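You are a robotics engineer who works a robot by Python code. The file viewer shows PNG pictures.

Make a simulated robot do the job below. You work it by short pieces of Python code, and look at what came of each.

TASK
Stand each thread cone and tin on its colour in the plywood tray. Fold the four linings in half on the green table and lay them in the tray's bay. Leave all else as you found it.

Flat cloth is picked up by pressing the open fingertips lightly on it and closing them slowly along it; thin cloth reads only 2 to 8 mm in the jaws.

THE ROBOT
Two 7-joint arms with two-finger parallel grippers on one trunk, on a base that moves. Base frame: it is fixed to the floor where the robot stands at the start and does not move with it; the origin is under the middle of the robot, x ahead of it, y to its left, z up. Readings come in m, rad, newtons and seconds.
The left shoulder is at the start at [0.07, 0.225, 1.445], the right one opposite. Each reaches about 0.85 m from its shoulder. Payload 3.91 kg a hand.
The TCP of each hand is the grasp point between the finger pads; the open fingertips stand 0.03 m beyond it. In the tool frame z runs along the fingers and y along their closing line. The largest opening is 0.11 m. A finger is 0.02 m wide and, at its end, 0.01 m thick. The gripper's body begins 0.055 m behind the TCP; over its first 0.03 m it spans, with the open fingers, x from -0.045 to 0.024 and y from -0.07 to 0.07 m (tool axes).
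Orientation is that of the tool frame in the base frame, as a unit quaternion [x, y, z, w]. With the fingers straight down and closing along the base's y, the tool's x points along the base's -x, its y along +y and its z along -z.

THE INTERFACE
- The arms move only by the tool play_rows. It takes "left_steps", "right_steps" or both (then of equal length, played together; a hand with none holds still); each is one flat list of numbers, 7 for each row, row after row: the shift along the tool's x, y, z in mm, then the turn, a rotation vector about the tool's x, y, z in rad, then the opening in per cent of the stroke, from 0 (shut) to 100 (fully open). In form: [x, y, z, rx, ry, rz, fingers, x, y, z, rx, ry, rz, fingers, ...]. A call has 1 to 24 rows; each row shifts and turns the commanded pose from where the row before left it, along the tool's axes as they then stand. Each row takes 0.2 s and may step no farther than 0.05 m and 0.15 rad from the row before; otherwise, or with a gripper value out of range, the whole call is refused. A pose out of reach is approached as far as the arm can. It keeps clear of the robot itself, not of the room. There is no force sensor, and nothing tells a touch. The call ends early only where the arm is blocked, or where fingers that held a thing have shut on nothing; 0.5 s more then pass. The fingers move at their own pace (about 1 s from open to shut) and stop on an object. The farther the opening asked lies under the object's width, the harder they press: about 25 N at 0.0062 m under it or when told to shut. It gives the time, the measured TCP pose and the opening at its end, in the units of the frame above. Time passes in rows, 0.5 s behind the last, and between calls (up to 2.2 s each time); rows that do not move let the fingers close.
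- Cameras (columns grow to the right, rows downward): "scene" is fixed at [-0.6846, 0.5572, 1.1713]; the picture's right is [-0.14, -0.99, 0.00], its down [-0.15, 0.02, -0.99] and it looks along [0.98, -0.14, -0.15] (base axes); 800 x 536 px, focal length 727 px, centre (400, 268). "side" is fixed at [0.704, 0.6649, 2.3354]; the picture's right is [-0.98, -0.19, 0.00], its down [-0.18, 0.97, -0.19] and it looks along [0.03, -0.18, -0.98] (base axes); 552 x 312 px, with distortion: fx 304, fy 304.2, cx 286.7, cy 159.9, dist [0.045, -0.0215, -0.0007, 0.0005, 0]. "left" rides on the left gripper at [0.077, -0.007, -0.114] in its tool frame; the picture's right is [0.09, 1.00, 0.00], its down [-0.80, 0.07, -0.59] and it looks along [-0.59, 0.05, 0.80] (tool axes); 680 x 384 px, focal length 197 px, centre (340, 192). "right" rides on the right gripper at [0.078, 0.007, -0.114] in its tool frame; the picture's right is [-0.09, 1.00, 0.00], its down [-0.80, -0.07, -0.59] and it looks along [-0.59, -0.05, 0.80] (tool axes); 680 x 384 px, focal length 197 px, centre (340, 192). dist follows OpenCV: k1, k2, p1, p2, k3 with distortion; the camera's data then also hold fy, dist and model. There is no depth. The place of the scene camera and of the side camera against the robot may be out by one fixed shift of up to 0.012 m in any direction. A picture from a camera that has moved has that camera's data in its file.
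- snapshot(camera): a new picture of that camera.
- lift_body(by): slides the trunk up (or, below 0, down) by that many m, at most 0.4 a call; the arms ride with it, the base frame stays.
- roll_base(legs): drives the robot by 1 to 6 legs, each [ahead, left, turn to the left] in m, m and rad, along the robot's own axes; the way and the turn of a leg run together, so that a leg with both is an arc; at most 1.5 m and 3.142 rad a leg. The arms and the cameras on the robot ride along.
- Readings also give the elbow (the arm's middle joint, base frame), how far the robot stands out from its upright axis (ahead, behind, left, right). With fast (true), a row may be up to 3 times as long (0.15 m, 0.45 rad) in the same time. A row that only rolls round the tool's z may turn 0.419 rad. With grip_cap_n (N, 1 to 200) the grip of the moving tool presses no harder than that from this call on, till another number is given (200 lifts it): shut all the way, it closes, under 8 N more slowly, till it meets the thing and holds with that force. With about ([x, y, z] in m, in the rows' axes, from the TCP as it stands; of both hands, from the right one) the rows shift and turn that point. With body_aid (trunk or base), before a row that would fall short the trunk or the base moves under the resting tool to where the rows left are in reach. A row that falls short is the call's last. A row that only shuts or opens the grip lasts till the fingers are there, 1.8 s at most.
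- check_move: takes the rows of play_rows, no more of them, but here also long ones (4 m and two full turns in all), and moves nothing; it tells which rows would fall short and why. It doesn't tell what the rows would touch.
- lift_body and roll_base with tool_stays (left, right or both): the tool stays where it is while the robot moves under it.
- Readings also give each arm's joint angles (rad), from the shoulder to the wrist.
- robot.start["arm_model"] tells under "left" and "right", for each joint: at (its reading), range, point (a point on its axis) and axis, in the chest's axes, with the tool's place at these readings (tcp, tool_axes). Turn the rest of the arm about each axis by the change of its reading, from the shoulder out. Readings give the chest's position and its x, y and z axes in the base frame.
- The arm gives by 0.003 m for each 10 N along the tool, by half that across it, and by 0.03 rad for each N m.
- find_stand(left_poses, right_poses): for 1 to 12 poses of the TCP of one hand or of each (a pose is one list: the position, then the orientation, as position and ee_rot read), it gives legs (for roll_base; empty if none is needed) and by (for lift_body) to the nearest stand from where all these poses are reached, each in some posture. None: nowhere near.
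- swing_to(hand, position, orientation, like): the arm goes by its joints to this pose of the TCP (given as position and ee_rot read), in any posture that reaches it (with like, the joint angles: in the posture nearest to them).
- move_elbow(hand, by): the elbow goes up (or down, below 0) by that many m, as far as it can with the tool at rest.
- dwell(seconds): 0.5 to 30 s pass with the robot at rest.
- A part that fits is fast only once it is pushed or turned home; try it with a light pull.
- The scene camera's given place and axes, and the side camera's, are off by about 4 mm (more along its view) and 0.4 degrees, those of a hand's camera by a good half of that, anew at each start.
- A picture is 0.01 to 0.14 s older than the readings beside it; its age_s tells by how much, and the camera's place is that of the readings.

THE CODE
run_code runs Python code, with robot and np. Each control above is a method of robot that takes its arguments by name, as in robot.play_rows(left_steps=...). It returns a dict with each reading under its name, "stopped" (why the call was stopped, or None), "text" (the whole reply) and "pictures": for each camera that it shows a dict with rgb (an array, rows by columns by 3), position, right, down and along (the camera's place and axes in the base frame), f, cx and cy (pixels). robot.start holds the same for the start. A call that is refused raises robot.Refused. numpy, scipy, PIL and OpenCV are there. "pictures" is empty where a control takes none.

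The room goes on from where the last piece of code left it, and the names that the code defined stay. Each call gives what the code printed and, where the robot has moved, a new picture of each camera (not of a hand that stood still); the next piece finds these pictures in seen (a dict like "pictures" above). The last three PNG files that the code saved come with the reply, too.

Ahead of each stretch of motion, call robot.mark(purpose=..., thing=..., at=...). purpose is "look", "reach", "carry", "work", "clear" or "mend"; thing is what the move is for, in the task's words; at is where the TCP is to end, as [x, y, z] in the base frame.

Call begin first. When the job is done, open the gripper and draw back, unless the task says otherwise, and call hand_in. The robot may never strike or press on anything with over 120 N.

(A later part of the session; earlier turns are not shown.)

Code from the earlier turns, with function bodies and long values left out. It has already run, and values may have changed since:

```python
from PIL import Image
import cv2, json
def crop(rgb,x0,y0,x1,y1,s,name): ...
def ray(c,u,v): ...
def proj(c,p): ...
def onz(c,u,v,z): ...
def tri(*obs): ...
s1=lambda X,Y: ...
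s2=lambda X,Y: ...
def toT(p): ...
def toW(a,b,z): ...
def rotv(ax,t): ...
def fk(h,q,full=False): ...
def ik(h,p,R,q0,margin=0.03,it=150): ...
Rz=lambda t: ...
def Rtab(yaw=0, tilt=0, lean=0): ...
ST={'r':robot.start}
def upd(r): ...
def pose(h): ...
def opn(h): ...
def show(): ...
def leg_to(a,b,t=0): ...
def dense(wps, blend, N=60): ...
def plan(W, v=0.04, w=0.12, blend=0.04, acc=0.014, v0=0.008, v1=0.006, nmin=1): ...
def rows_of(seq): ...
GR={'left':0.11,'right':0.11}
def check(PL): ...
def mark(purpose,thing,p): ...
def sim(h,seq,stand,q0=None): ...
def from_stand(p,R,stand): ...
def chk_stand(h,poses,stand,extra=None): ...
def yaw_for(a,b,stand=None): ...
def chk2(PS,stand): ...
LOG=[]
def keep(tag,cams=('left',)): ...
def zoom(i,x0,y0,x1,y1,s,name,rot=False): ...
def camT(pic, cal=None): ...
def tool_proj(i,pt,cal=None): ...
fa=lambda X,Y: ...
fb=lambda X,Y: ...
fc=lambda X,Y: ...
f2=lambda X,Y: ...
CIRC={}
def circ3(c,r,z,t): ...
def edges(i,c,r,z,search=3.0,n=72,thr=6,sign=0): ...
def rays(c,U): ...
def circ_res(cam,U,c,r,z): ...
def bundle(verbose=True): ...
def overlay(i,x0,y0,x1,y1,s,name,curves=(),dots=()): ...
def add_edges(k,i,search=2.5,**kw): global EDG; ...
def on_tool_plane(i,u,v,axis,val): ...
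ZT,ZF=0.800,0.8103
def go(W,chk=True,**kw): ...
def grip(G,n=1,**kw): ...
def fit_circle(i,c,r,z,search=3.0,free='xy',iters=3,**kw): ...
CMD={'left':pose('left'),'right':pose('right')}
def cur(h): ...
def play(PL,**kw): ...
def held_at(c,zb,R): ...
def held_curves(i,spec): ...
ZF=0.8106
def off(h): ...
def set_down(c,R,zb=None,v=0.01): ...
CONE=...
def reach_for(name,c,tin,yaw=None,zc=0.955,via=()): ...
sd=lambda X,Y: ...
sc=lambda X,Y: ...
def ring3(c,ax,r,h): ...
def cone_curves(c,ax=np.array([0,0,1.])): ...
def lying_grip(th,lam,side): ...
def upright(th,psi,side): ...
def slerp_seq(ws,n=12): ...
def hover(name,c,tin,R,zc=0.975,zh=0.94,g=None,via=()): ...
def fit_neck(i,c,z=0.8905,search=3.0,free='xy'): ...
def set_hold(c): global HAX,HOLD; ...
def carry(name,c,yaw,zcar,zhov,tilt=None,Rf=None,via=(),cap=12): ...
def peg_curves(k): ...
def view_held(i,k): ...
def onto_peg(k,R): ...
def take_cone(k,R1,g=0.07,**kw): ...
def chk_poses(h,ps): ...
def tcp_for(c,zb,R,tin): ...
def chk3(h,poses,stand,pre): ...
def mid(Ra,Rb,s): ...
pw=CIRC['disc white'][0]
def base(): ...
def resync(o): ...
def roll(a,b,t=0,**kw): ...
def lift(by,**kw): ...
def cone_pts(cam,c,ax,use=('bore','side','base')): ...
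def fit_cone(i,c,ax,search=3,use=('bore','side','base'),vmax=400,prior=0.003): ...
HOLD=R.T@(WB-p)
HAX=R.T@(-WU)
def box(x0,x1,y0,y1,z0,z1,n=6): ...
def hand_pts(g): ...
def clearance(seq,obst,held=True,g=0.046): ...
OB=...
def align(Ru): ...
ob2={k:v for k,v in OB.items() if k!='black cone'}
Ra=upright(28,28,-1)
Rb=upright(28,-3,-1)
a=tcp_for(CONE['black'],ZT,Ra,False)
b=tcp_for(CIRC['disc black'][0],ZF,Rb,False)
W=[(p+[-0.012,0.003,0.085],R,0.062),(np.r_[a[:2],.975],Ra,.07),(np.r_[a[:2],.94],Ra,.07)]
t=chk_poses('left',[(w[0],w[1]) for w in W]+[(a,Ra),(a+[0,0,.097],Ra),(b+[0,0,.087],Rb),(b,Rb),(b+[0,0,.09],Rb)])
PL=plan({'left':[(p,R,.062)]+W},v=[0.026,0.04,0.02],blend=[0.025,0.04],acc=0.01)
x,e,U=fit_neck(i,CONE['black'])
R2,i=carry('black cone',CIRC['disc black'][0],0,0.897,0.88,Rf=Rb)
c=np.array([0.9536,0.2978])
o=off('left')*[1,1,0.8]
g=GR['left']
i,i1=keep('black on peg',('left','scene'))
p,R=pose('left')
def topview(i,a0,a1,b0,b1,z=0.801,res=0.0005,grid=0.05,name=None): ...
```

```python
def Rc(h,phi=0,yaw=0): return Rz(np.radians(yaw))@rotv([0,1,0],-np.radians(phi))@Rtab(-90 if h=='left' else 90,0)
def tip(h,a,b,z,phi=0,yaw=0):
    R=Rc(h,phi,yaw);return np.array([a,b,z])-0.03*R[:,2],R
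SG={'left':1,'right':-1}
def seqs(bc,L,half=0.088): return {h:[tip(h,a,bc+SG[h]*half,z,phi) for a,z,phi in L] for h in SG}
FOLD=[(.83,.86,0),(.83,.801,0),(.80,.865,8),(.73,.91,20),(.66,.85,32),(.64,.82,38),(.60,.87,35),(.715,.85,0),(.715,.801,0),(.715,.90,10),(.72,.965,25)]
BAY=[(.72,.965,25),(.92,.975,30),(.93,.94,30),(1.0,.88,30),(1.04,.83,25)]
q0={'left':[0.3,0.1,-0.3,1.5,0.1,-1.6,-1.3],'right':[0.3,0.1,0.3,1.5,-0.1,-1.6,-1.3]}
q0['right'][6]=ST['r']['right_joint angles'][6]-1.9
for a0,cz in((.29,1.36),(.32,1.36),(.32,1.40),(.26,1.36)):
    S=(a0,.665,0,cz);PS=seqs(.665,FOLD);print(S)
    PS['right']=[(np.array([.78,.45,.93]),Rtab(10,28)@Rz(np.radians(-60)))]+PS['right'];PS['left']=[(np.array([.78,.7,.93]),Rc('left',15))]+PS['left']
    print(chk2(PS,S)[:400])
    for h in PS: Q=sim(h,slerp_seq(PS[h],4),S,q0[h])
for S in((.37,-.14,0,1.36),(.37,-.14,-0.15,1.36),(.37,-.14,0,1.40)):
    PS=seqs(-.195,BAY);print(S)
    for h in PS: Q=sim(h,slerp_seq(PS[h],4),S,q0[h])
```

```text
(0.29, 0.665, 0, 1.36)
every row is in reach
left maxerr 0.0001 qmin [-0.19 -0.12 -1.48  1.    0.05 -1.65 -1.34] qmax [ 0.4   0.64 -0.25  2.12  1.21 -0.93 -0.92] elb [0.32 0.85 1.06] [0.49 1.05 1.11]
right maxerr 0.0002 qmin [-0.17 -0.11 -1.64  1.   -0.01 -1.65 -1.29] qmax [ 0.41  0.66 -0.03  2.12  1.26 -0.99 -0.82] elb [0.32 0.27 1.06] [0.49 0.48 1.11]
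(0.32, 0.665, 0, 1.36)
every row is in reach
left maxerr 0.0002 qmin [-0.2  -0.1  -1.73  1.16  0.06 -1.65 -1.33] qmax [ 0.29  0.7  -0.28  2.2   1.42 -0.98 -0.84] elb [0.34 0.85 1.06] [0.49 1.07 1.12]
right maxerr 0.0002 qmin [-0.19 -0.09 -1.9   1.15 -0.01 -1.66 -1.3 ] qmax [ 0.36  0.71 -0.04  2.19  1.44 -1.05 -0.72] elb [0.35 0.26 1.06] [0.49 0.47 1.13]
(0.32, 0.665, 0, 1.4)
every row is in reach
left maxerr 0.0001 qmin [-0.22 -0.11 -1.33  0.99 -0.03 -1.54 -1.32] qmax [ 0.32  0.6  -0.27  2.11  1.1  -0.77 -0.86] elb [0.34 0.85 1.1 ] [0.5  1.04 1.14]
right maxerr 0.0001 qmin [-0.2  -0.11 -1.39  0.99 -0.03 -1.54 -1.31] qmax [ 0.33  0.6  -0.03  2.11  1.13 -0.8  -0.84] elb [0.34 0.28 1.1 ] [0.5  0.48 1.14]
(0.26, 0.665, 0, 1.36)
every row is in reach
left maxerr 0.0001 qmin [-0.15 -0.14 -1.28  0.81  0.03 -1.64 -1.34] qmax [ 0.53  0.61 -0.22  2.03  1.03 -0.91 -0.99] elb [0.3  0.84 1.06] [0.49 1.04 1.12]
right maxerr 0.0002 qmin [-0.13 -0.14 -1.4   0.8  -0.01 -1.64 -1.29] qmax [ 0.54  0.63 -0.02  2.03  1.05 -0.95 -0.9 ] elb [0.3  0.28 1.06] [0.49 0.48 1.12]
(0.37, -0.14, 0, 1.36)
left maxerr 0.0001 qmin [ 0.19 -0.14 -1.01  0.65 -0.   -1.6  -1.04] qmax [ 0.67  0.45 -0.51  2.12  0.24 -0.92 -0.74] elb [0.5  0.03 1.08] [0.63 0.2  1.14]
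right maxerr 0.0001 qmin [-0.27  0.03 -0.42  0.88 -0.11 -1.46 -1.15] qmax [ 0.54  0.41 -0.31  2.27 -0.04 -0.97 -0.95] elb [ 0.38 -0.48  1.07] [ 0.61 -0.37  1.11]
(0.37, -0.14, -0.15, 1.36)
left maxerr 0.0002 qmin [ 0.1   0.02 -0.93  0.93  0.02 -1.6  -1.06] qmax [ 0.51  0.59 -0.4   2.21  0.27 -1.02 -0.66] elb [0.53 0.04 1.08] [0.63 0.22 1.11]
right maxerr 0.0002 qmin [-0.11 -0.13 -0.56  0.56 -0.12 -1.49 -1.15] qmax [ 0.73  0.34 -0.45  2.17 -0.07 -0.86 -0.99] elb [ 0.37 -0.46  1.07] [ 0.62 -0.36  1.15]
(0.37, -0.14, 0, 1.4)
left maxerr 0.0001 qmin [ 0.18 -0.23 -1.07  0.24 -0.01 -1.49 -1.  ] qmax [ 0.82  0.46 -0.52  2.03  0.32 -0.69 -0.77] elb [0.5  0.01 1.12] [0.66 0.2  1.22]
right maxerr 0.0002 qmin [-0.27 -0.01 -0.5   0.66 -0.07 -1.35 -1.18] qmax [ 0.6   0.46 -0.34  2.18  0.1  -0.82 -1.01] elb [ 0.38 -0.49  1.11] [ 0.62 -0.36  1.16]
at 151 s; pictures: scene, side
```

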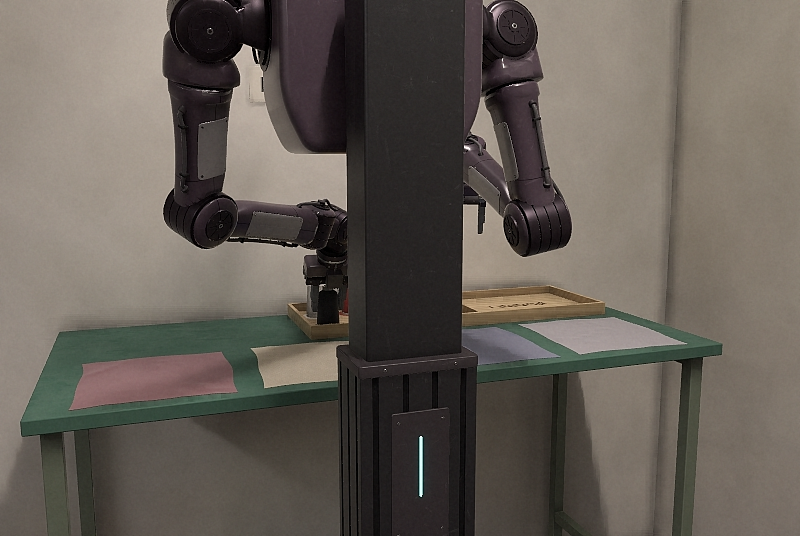

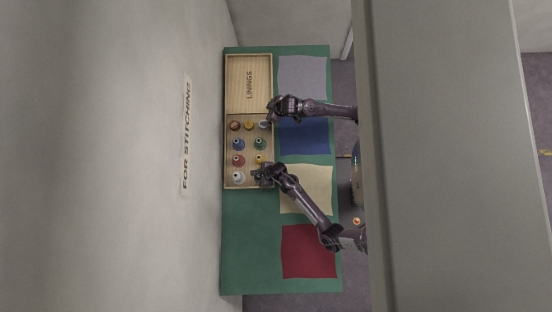

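```python
p,R=CMD['left']
mark('clear','black cone',p+[0,0,0.095]);grip({'left':0.062})
go({'left':[(p+[0,0,0.095],R,0.062)]},v=0.028)
W0=0.046;bl,br=0.755,0.572;ac=0.853-0.007-W0/2
mark('reach','red lining',tip('left',ac,bl,0.801)[0])
roll(0.28,0.664);show()
Rm=Rtab(5,28)@Rz(np.radians(-45))
W={'left':[(np.array([.80,.72,.94]),mid(CMD['left'][1],Rc('left'),.6),W0),(*tip('left',ac,bl,0.84),W0)],
   'right':[(np.array([.78,.49,.94]),Rm,0.07),(*tip('right',ac,br,0.84),W0)]}
PL=plan({h:[cur(h)]+W[h] for h in W},v=[0.035,0.028],blend=0.05,acc=0.01,w=0.13);t=check(PL);print(len(PL['left']),t)
for h in PL: sim(h,PL[h],(*base(),1.36))
print(min(np.linalg.norm(a[0]-b[0]) for a,b in zip(PL['left'],PL['right'])))
assert t.startswith('every')
play(PL);il,ir,iS2,iD2=keep('red hover',('left','right','scene','side'));show()
topview(il,0.56,0.90,0.50,0.83,res=0.0004,name='a.png');topview(ir,0.56,0.90,0.50,0.83,res=0.0004,name='b.png')
```

```text
grip {'left': 0.0625} None
left rows 5 err mm [-1.4 -1.8  1.4] rot [-0.001 -0.002  0.001] open 0.0625
rolled [ 0.2798  0.6634 -0.0025] None
left [0.7866 0.6108 0.9689] z [ 0.4703 -0.025  -0.8822] y [-0.0512 -0.9987  0.001 ] open 0.0625 q [ 0.41  0.09 -0.92  1.58 -0.01 -1.44 -2.26] elb [0.477  0.8998 1.089 ]
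right [0.7263 0.3452 1.0392] z [ 0.4522 -0.2075 -0.8674] y [0.4233 0.906  0.004 ] open 0.11 q [-0.21  0.18  0.11  2.22 -0.   -1.54  0.41] elb [0.3035 0.3837 1.068 ]
base [ 0.2798  0.6634 -0.0025] chest z 1.3601 stopped None t 156.1
24 every row is in reach
left maxerr 0.0001 qmin [ 0.33 -0.15 -0.9   1.09 -0.02 -1.61 -2.27] qmax [ 0.4   0.09 -0.28  1.57  0.47 -1.43 -1.72] elb [0.46 0.83 1.08] [0.48 0.9  1.1 ]
right maxerr 0.0001 qmin [-0.2  -0.04 -0.22  1.   -0.8  -1.54 -0.56] qmax [ 0.5   0.22  0.1   2.2  -0.   -1.29  0.43] elb [0.31 0.37 1.06] [0.51 0.45 1.11]
0.18300000000000005
left rows 23 err mm [-1.2 -1.6  1.1] rot [-0.003  0.     0.003] open 0.0465
right rows 23 err mm [-0.8  0.   0.2] rot [ 0.     0.003 -0.002] open 0.0469
left [0.8218 0.7534 0.8711] z [-0.0003 -0.0028 -1.    ] y [ 1.      0.0034 -0.0003] open 0.0465 q [ 0.38 -0.14 -0.3   1.14  0.41 -1.54 -1.65] elb [0.4736 0.8412 1.092 ]
right [0.8222 0.572  0.8702] z [-0.0028  0.0003 -1.    ] y [-1.      0.0022  0.0028] open 0.0469 q [ 0.47 -0.04 -0.2   1.05 -0.81 -1.49 -0.57] elb [0.4989 0.4552 1.102 ]
base [ 0.2818  0.6641 -0.0026] chest z 1.3601 stopped None t 161.7
at 162 s; pictures: scene, right, left, side, a.png, b.png
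```

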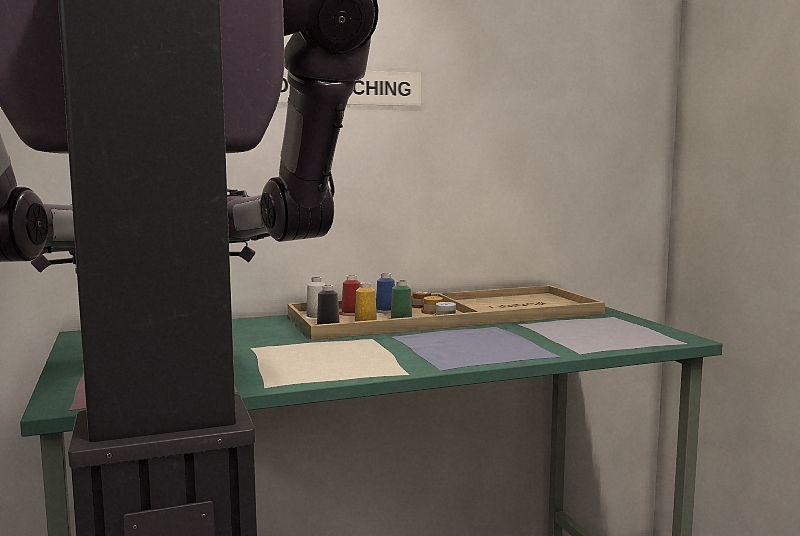

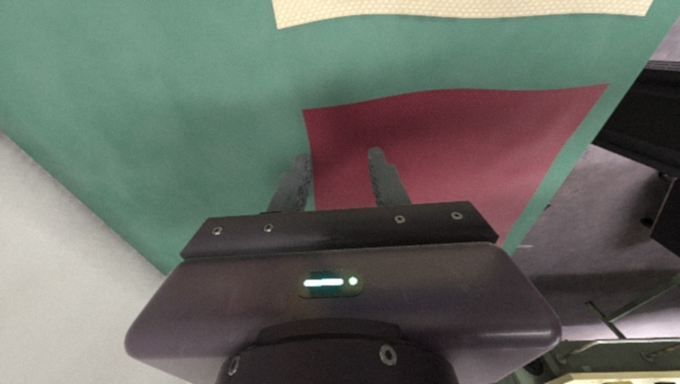

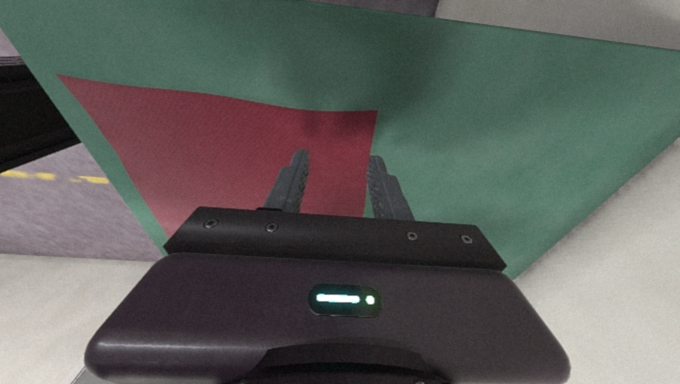

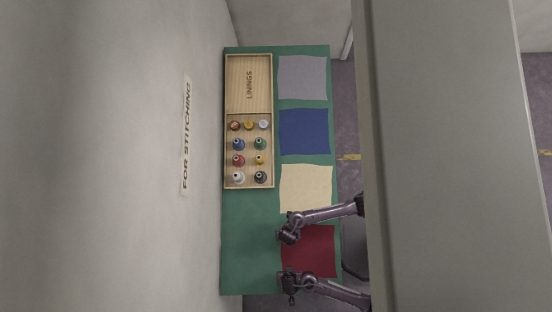

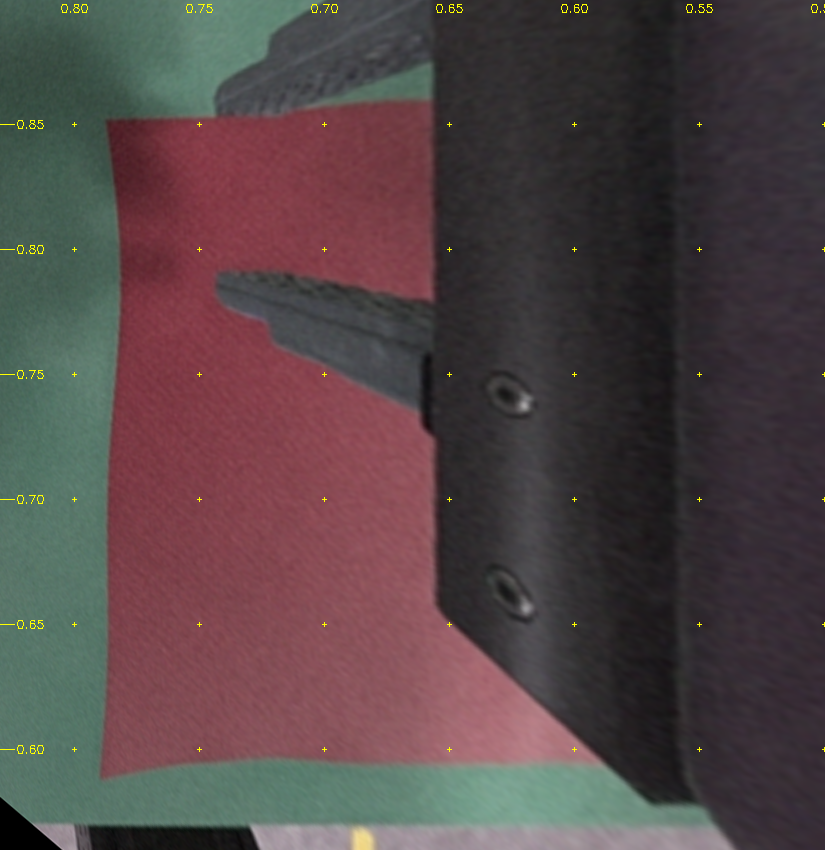

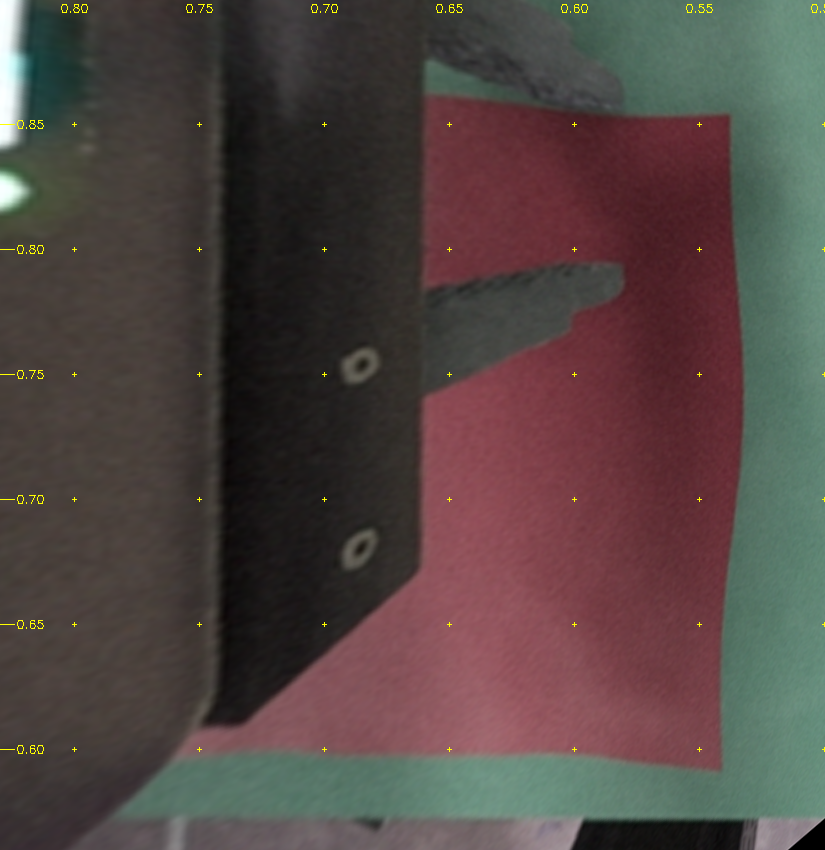

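```python
OFF={h:off(h) for h in SG};BB={'left':bl,'right':br};ac=0.8215
def tips(h): p,R=pose(h);return p+0.03*R[:,2]
def at(h,a,z,phi=0,g=None,b=None):
    p,R=tip(h,a,BB[h] if b is None else b,z,phi);return (p-OFF[h],R,GR[h] if g is None else g)
go({h:[at(h,ac,0.8003)] for h in SG},v=0.012,v1=0.002,acc=0.005)
for h in SG: print(h,tips(h),np.round((off(h)-OFF[h])*1000,1))
il,ir=keep('red pressed',('left','right'))
def pair(il,ir,name,x0=220,x1=460,y0=70,y1=220,s=3):
    ims=[np.array(Image.fromarray(LOG[k]['rgb'][y0:y1,x0:x1]).resize(((x1-x0)*s,(y1-y0)*s),Image.BICUBIC)) for k in(il,ir)];Image.fromarray(np.hstack(ims)).save(name)
pair(il,ir,'a.png')
```

```text
left rows 5 err mm [-0.9 -1.5  2.2] rot [-0.003  0.     0.003] open 0.0465
right rows 5 err mm [-0.3  0.1  1.1] rot [ 0.002  0.001 -0.002] open 0.0363
left [0.8218 0.7551 0.8014] [0.3 0.2 1.1]
right [0.822  0.5721 0.8012] [0.6 0.  0.9]
at 164 s; pictures: scene, right, left, side, a.png
```

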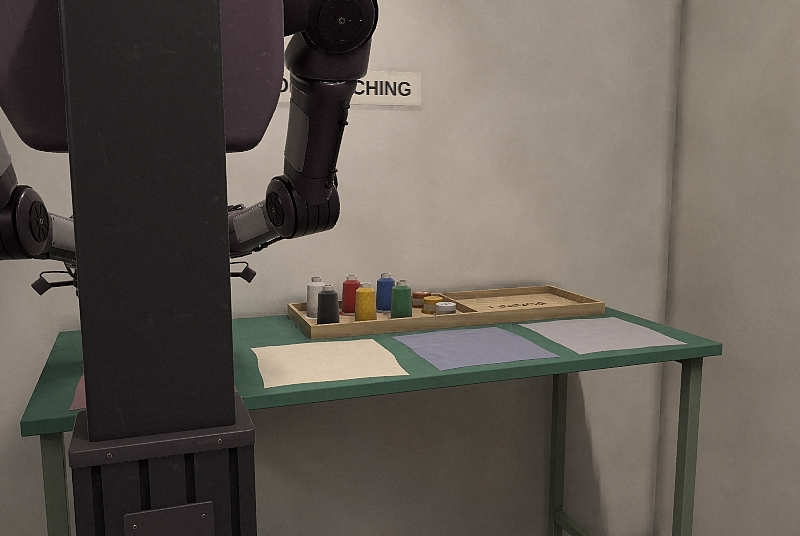

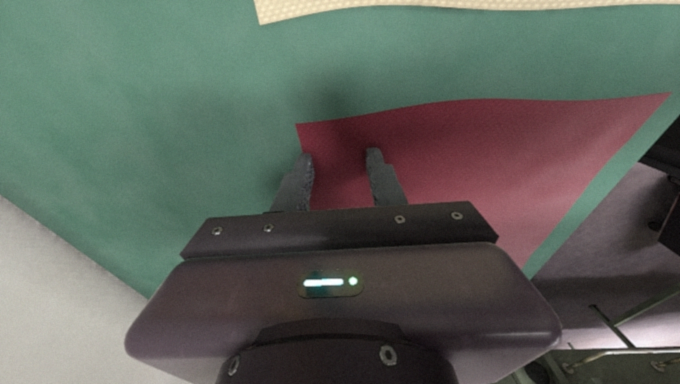

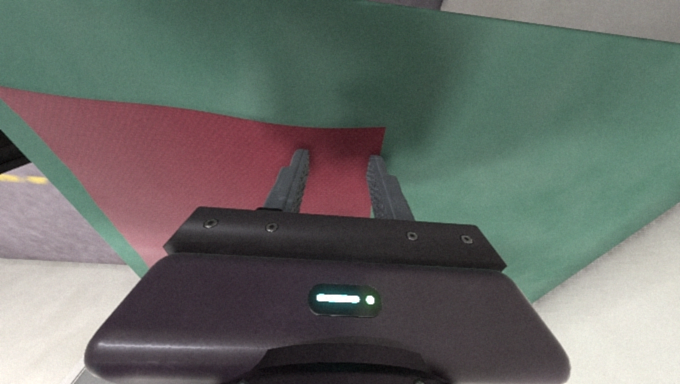

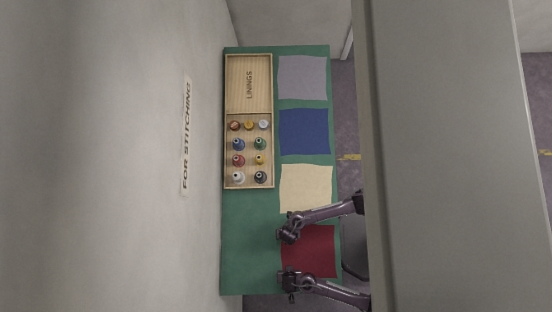

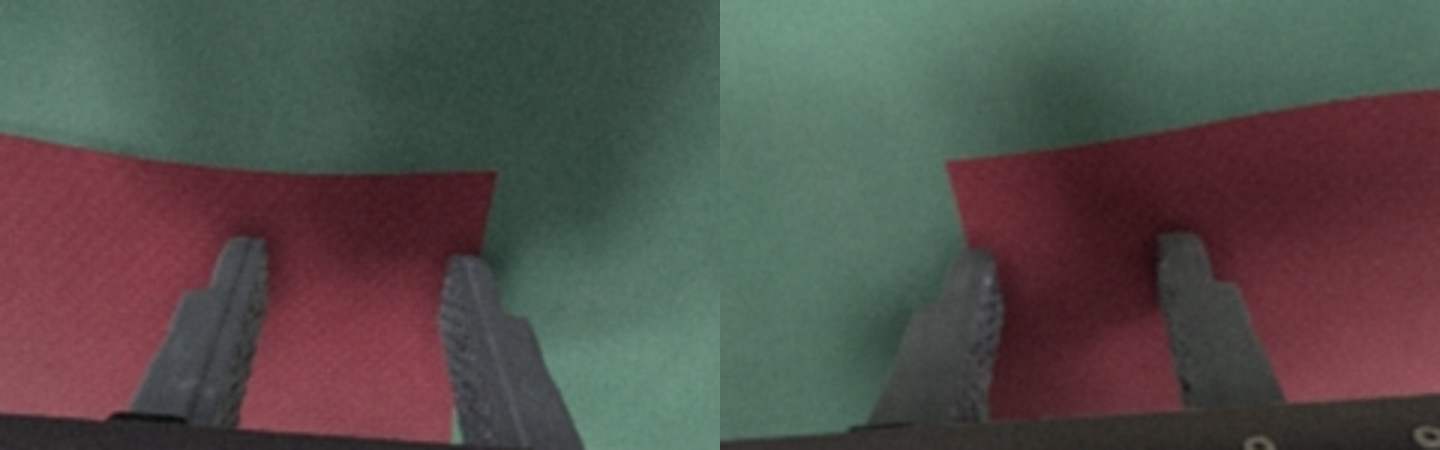

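```python
r=robot.snapshot(camera='right');print(r['text']);print(GR)
for X,Y in((997,252),(1160,234)): print(on_tool_plane(ir,220+(X-720)/3,70+Y/3,0,0.0094))
for X,Y in((265,239),(449,257)): print(on_tool_plane(il,220+X/3,70+Y/3,0,0.0094))
```

```text
taken
{'left': np.float64(0.046), 'right': np.float64(0.046)}
[ 0.0094 -0.0222  0.027 ]
[0.0094 0.0217 0.0296]
[ 0.0094 -0.0257  0.0308]
[0.0094 0.023  0.0295]
at 164 s; pictures: none, as the robot has not moved
```

```python
def pinch(w,shift,n=11,dz=0.0):
    PL={}
    for h in SG:
        p,R,_=cur(h);gs=np.r_[np.linspace(w,0,n+1)[1:],0,0];ss=np.r_[0,np.linspace(0,1,n+1)[1:],1]
        PL[h]=[(p,R,w)]+[(p+np.array([shift*s,0,dz*s]),R,g) for s,g in zip(ss,gs)]
    return play(PL,grip_cap_n=200)
mark('work','red lining',tip('left',ac-0.022,bl,0.801)[0])
pinch(0.044,-0.022)
for h in SG: print(h,tips(h),np.round((off(h)-OFF[h])*1000,1))
il,ir=keep('red pinched',('left','right'));pair(il,ir,'a.png')
```

```text
left rows 13 err mm [-0.4 -1.4  2.2] rot [-0.003 -0.003  0.001] open 0.0023
right rows 13 err mm [-0.2  0.6  1.2] rot [ 0.003 -0.003 -0.001] open 0.0023
left [0.8004 0.7551 0.8014] [0.8 0.2 1.1]
right [0.8003 0.5726 0.8013] [0.7 0.6 1. ]
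at 168 s; pictures: scene, right, left, side, a.png
```

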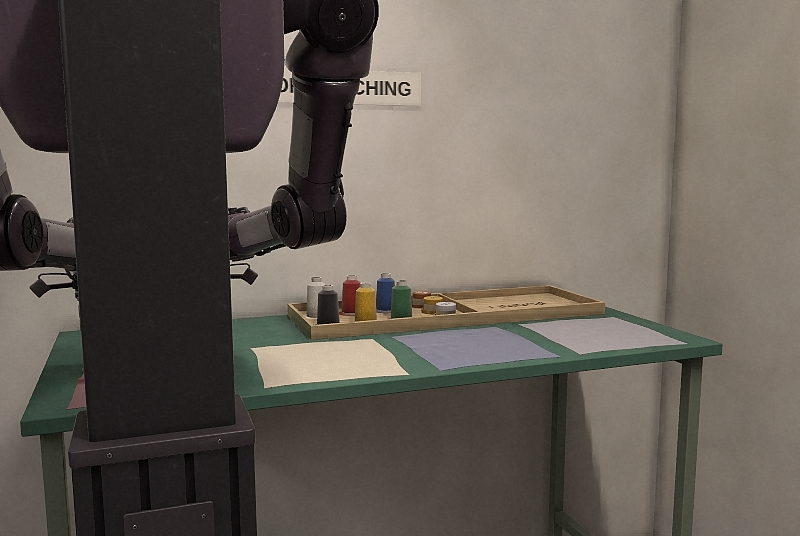

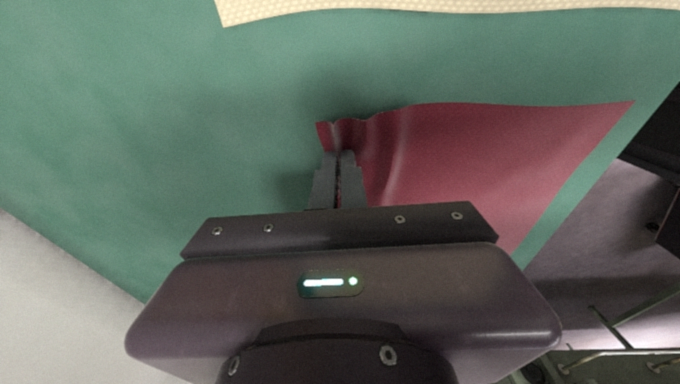

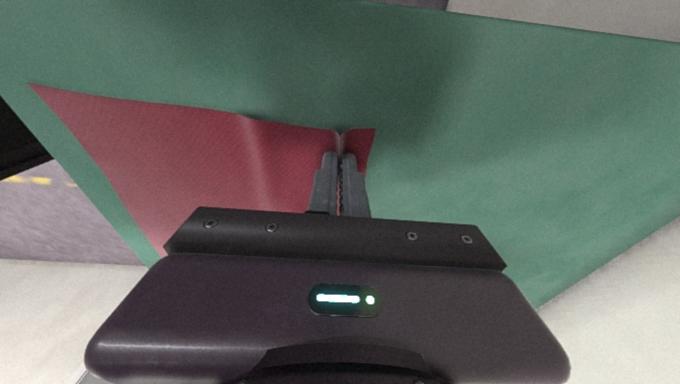

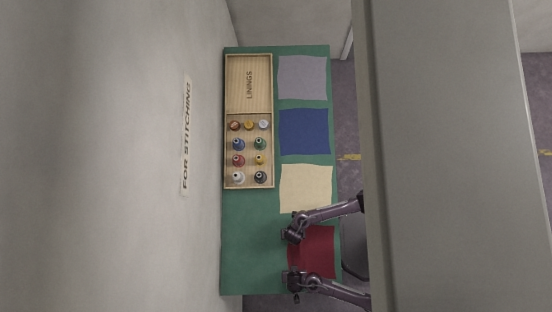

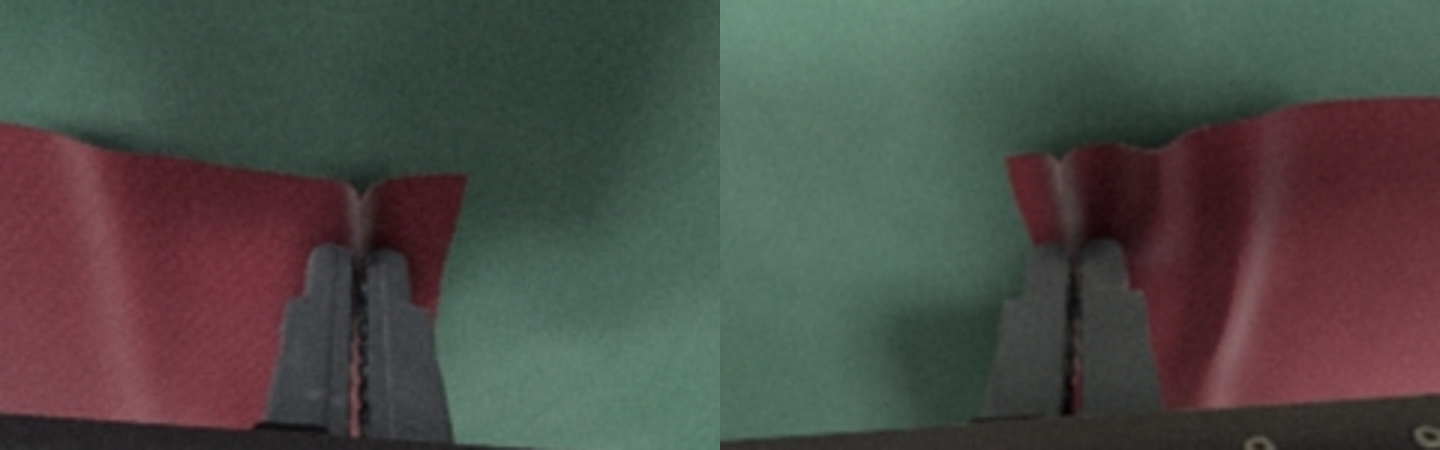

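```python
def both(il,ir,a0,a1,b0,b1,name,z=0.801,res=0.0004,split=None):
    A=topview(il,a0,a1,b0,b1,z,res);B=topview(ir,a0,a1,b0,b1,z,res);k=int((b1-(split if split is not None else (b0+b1)/2))/res)
    Image.fromarray(np.hstack([A[:,:k],B[:,k:]])).save(name)
both(il,ir,0.56,0.88,0.50,0.83,'a.png',res=0.0003)
pair(il,ir,'b.png',280,400,90,180,6)
```

```text
at 168 s; pictures: a.png, b.png
```

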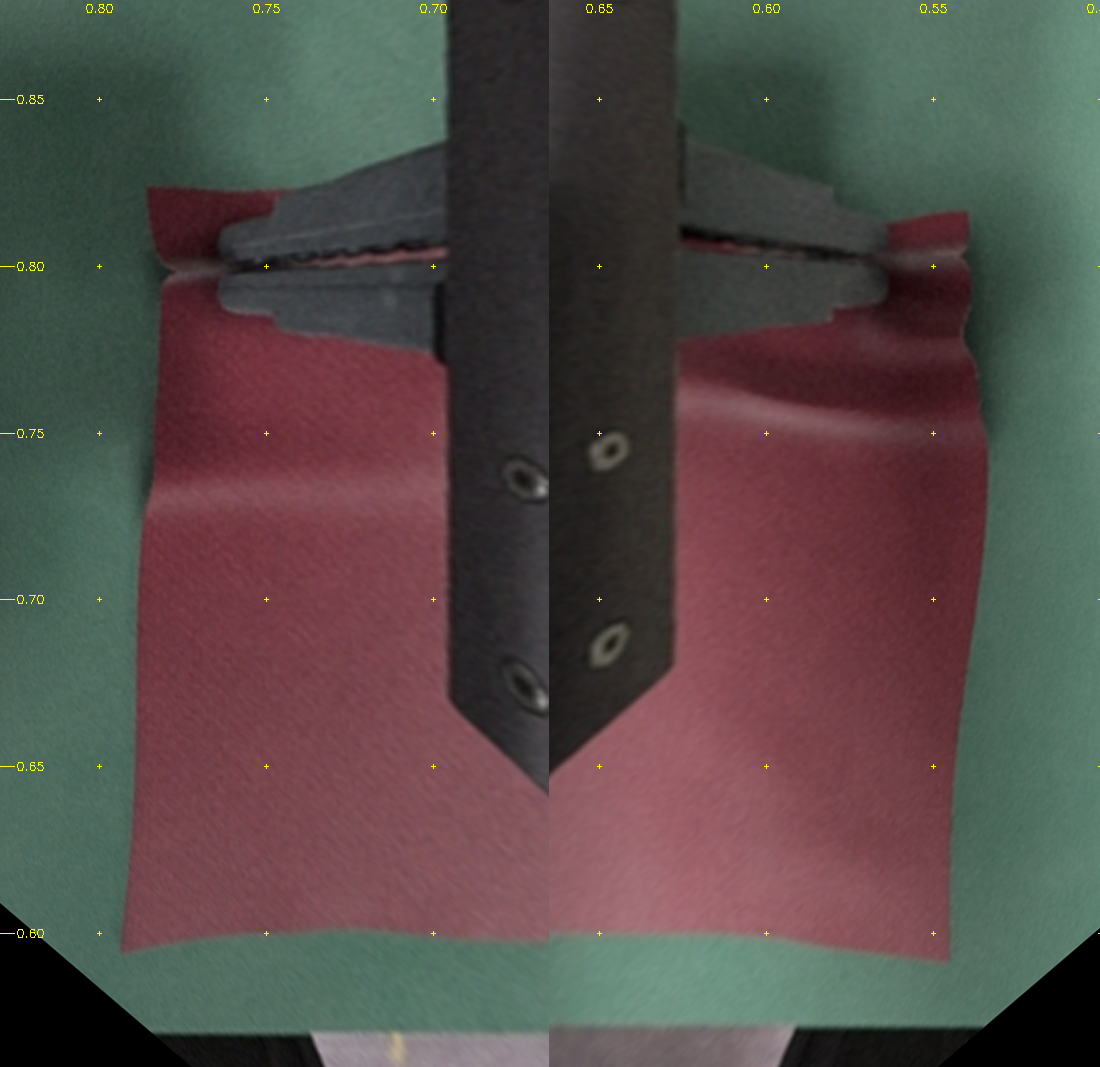

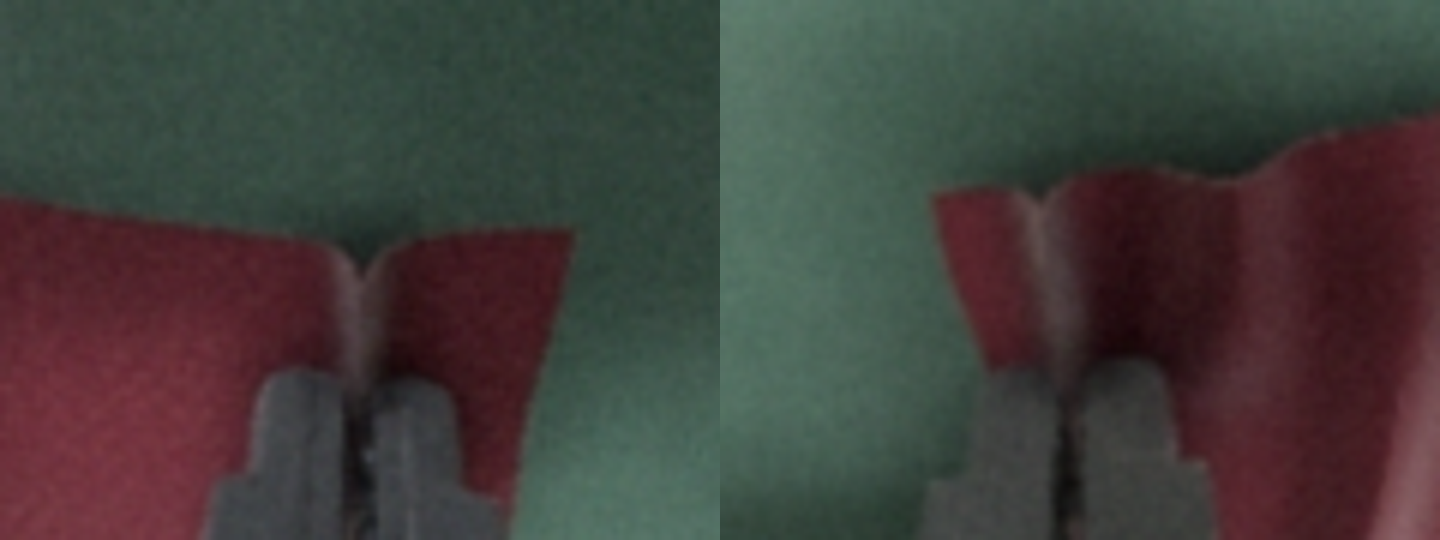

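```python
mark('mend','red lining',tip('left',0.835,bl,0.808)[0])
PL={}
for h,d in(('left',0.003),('right',0.009)):
    p,R,_=cur(h);L=[(d*.5,0,0),(d,0,0.006),(d+.003,0,0.012),(d+.006,0,0.018),(d+.009,0,0.024),(d+.012,0,0.030),(d+.015,0,0.030),(d+.015,0,0.030),(d+.016,0.005,0.030),(d+.021,0.009,0.030),(d+.026,0.010,0.030)]
    PL[h]=[(p,R,0)]+[(p+[x,0,z],R,g) for x,z,g in L]
play(PL)
for h in SG: print(h,tips(h),np.round((off(h)-OFF[h])*1000,1))
il,ir=keep('red smoothed',('left','right'));pair(il,ir,'b.png');both(il,ir,0.56,0.89,0.50,0.83,'a.png',res=0.0003)
```

```text
left rows 11 err mm [-0.9 -1.2  0.9] rot [-0.006  0.001  0.001] open 0.0298
right rows 11 err mm [-0.6 -0.2  0.4] rot [0.002 0.001 0.001] open 0.0304
left [0.8288 0.7553 0.8101] [ 0.3  0.4 -0.2]
right [0.8347 0.5718 0.8105] [ 0.2 -0.2  0.2]
at 170 s; pictures: scene, right, left, side, b.png, a.png
```

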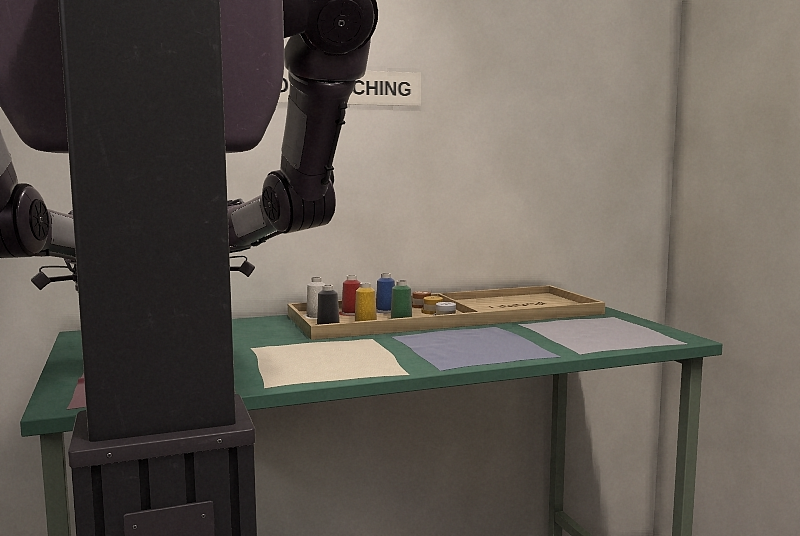

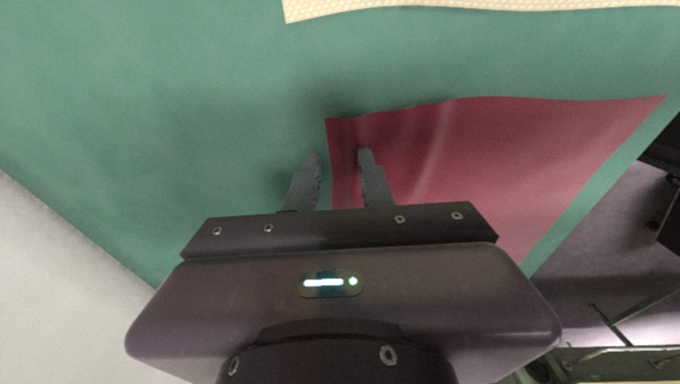

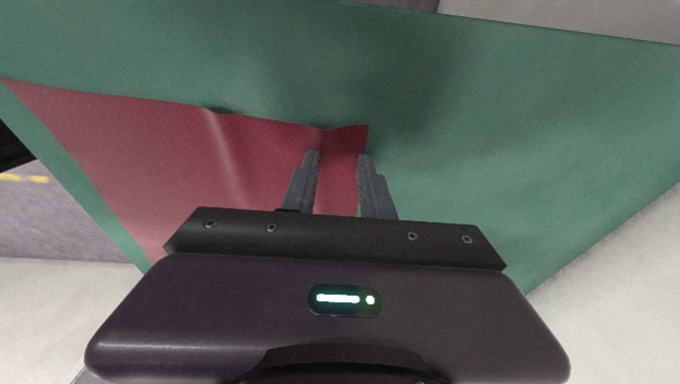

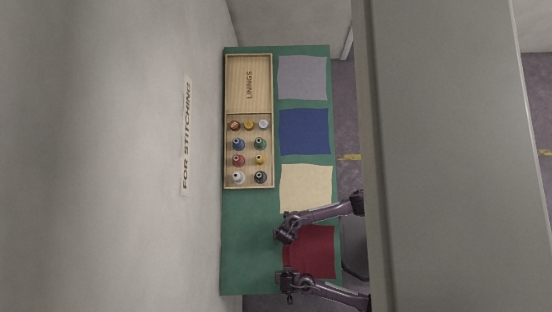

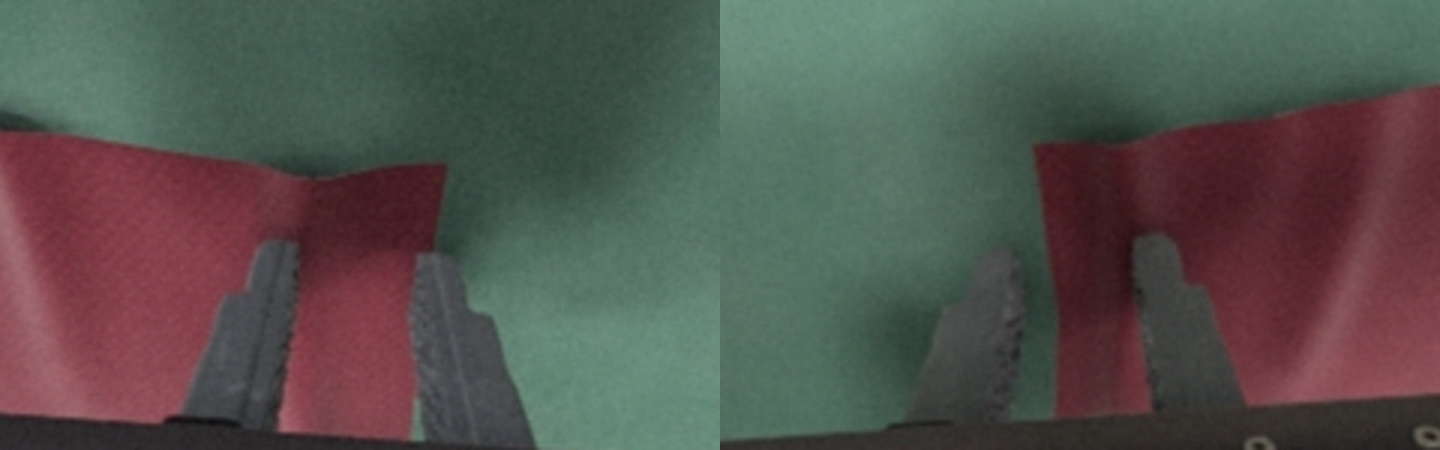

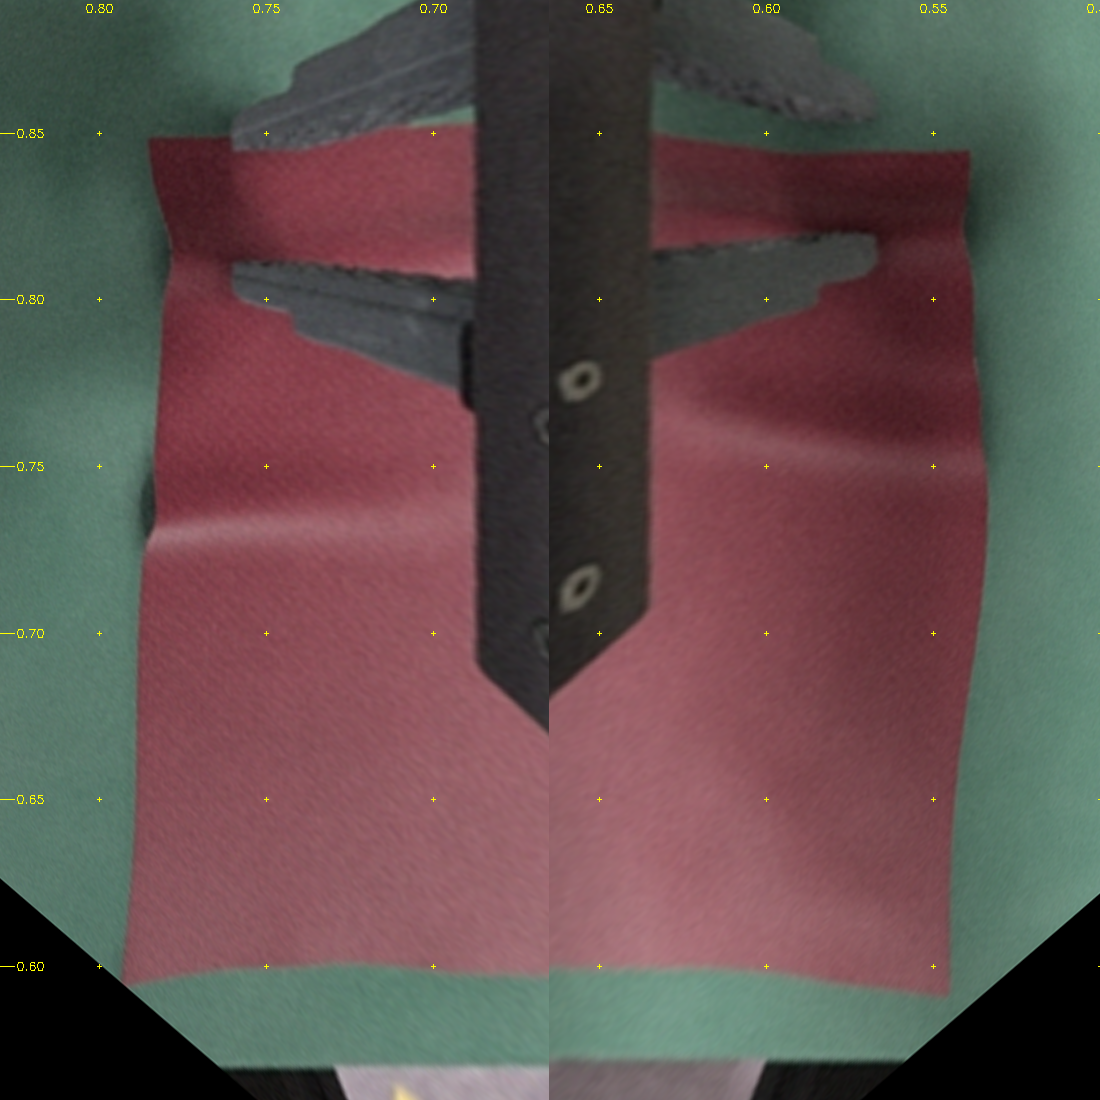

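```python
mark('reach','red lining',tip('left',0.8355,bl,0.801)[0])
EA={'left':0.8485,'right':0.8440}
go({h:[at(h,EA[h]+0.002-0.015,0.806,-1.8,0.030),at(h,EA[h]+0.002-0.015,0.7992,-1.8,0.030)] for h in SG},v=0.005,v0=0.004,v1=0.002,acc=0.004,blend=0.002)
for h in SG: print(h,tips(h),np.round((off(h)-OFF[h])*1000,1))
il,ir=keep('red pressed',('left','right'));pair(il,ir,'b.png',280,400,90,180,6)
mark('work','red lining',tip('left',0.8205,bl,0.801)[0])
pinch(0.030,-0.014,n=8)
for h in SG: print(h,tips(h),np.round((off(h)-OFF[h])*1000,1))
il,ir=keep('red pinched',('left','right'));pair(il,ir,'a.png',280,400,90,180,6);both(il,ir,0.56,0.89,0.50,0.83,'c.png',res=0.0004)
```

```text
left rows 4 err mm [-1.3 -1.2  3.5] rot [-0.003 -0.006  0.001] open 0.0296
right rows 4 err mm [-1.1  0.3  1.8] rot [-0.    -0.006  0.001] open 0.0304
left [0.8356 0.7553 0.8016] [-0.1  0.4  2.4]
right [0.8309 0.5723 0.8008] [-0.3  0.3  1.6]
left rows 10 err mm [ 2.  -1.7  3.3] rot [-0.002 -0.01   0.001] open 0.0
right rows 10 err mm [1.1 0.5 2. ] rot [-0.003 -0.006  0.003] open 0.0021
left [0.825  0.7549 0.8014] [ 3.2 -0.   2.2]
right [0.8191 0.5724 0.801 ] [2.  0.5 1.8]
at 174 s; pictures: scene, right, left, side, b.png, a.png, c.png
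```

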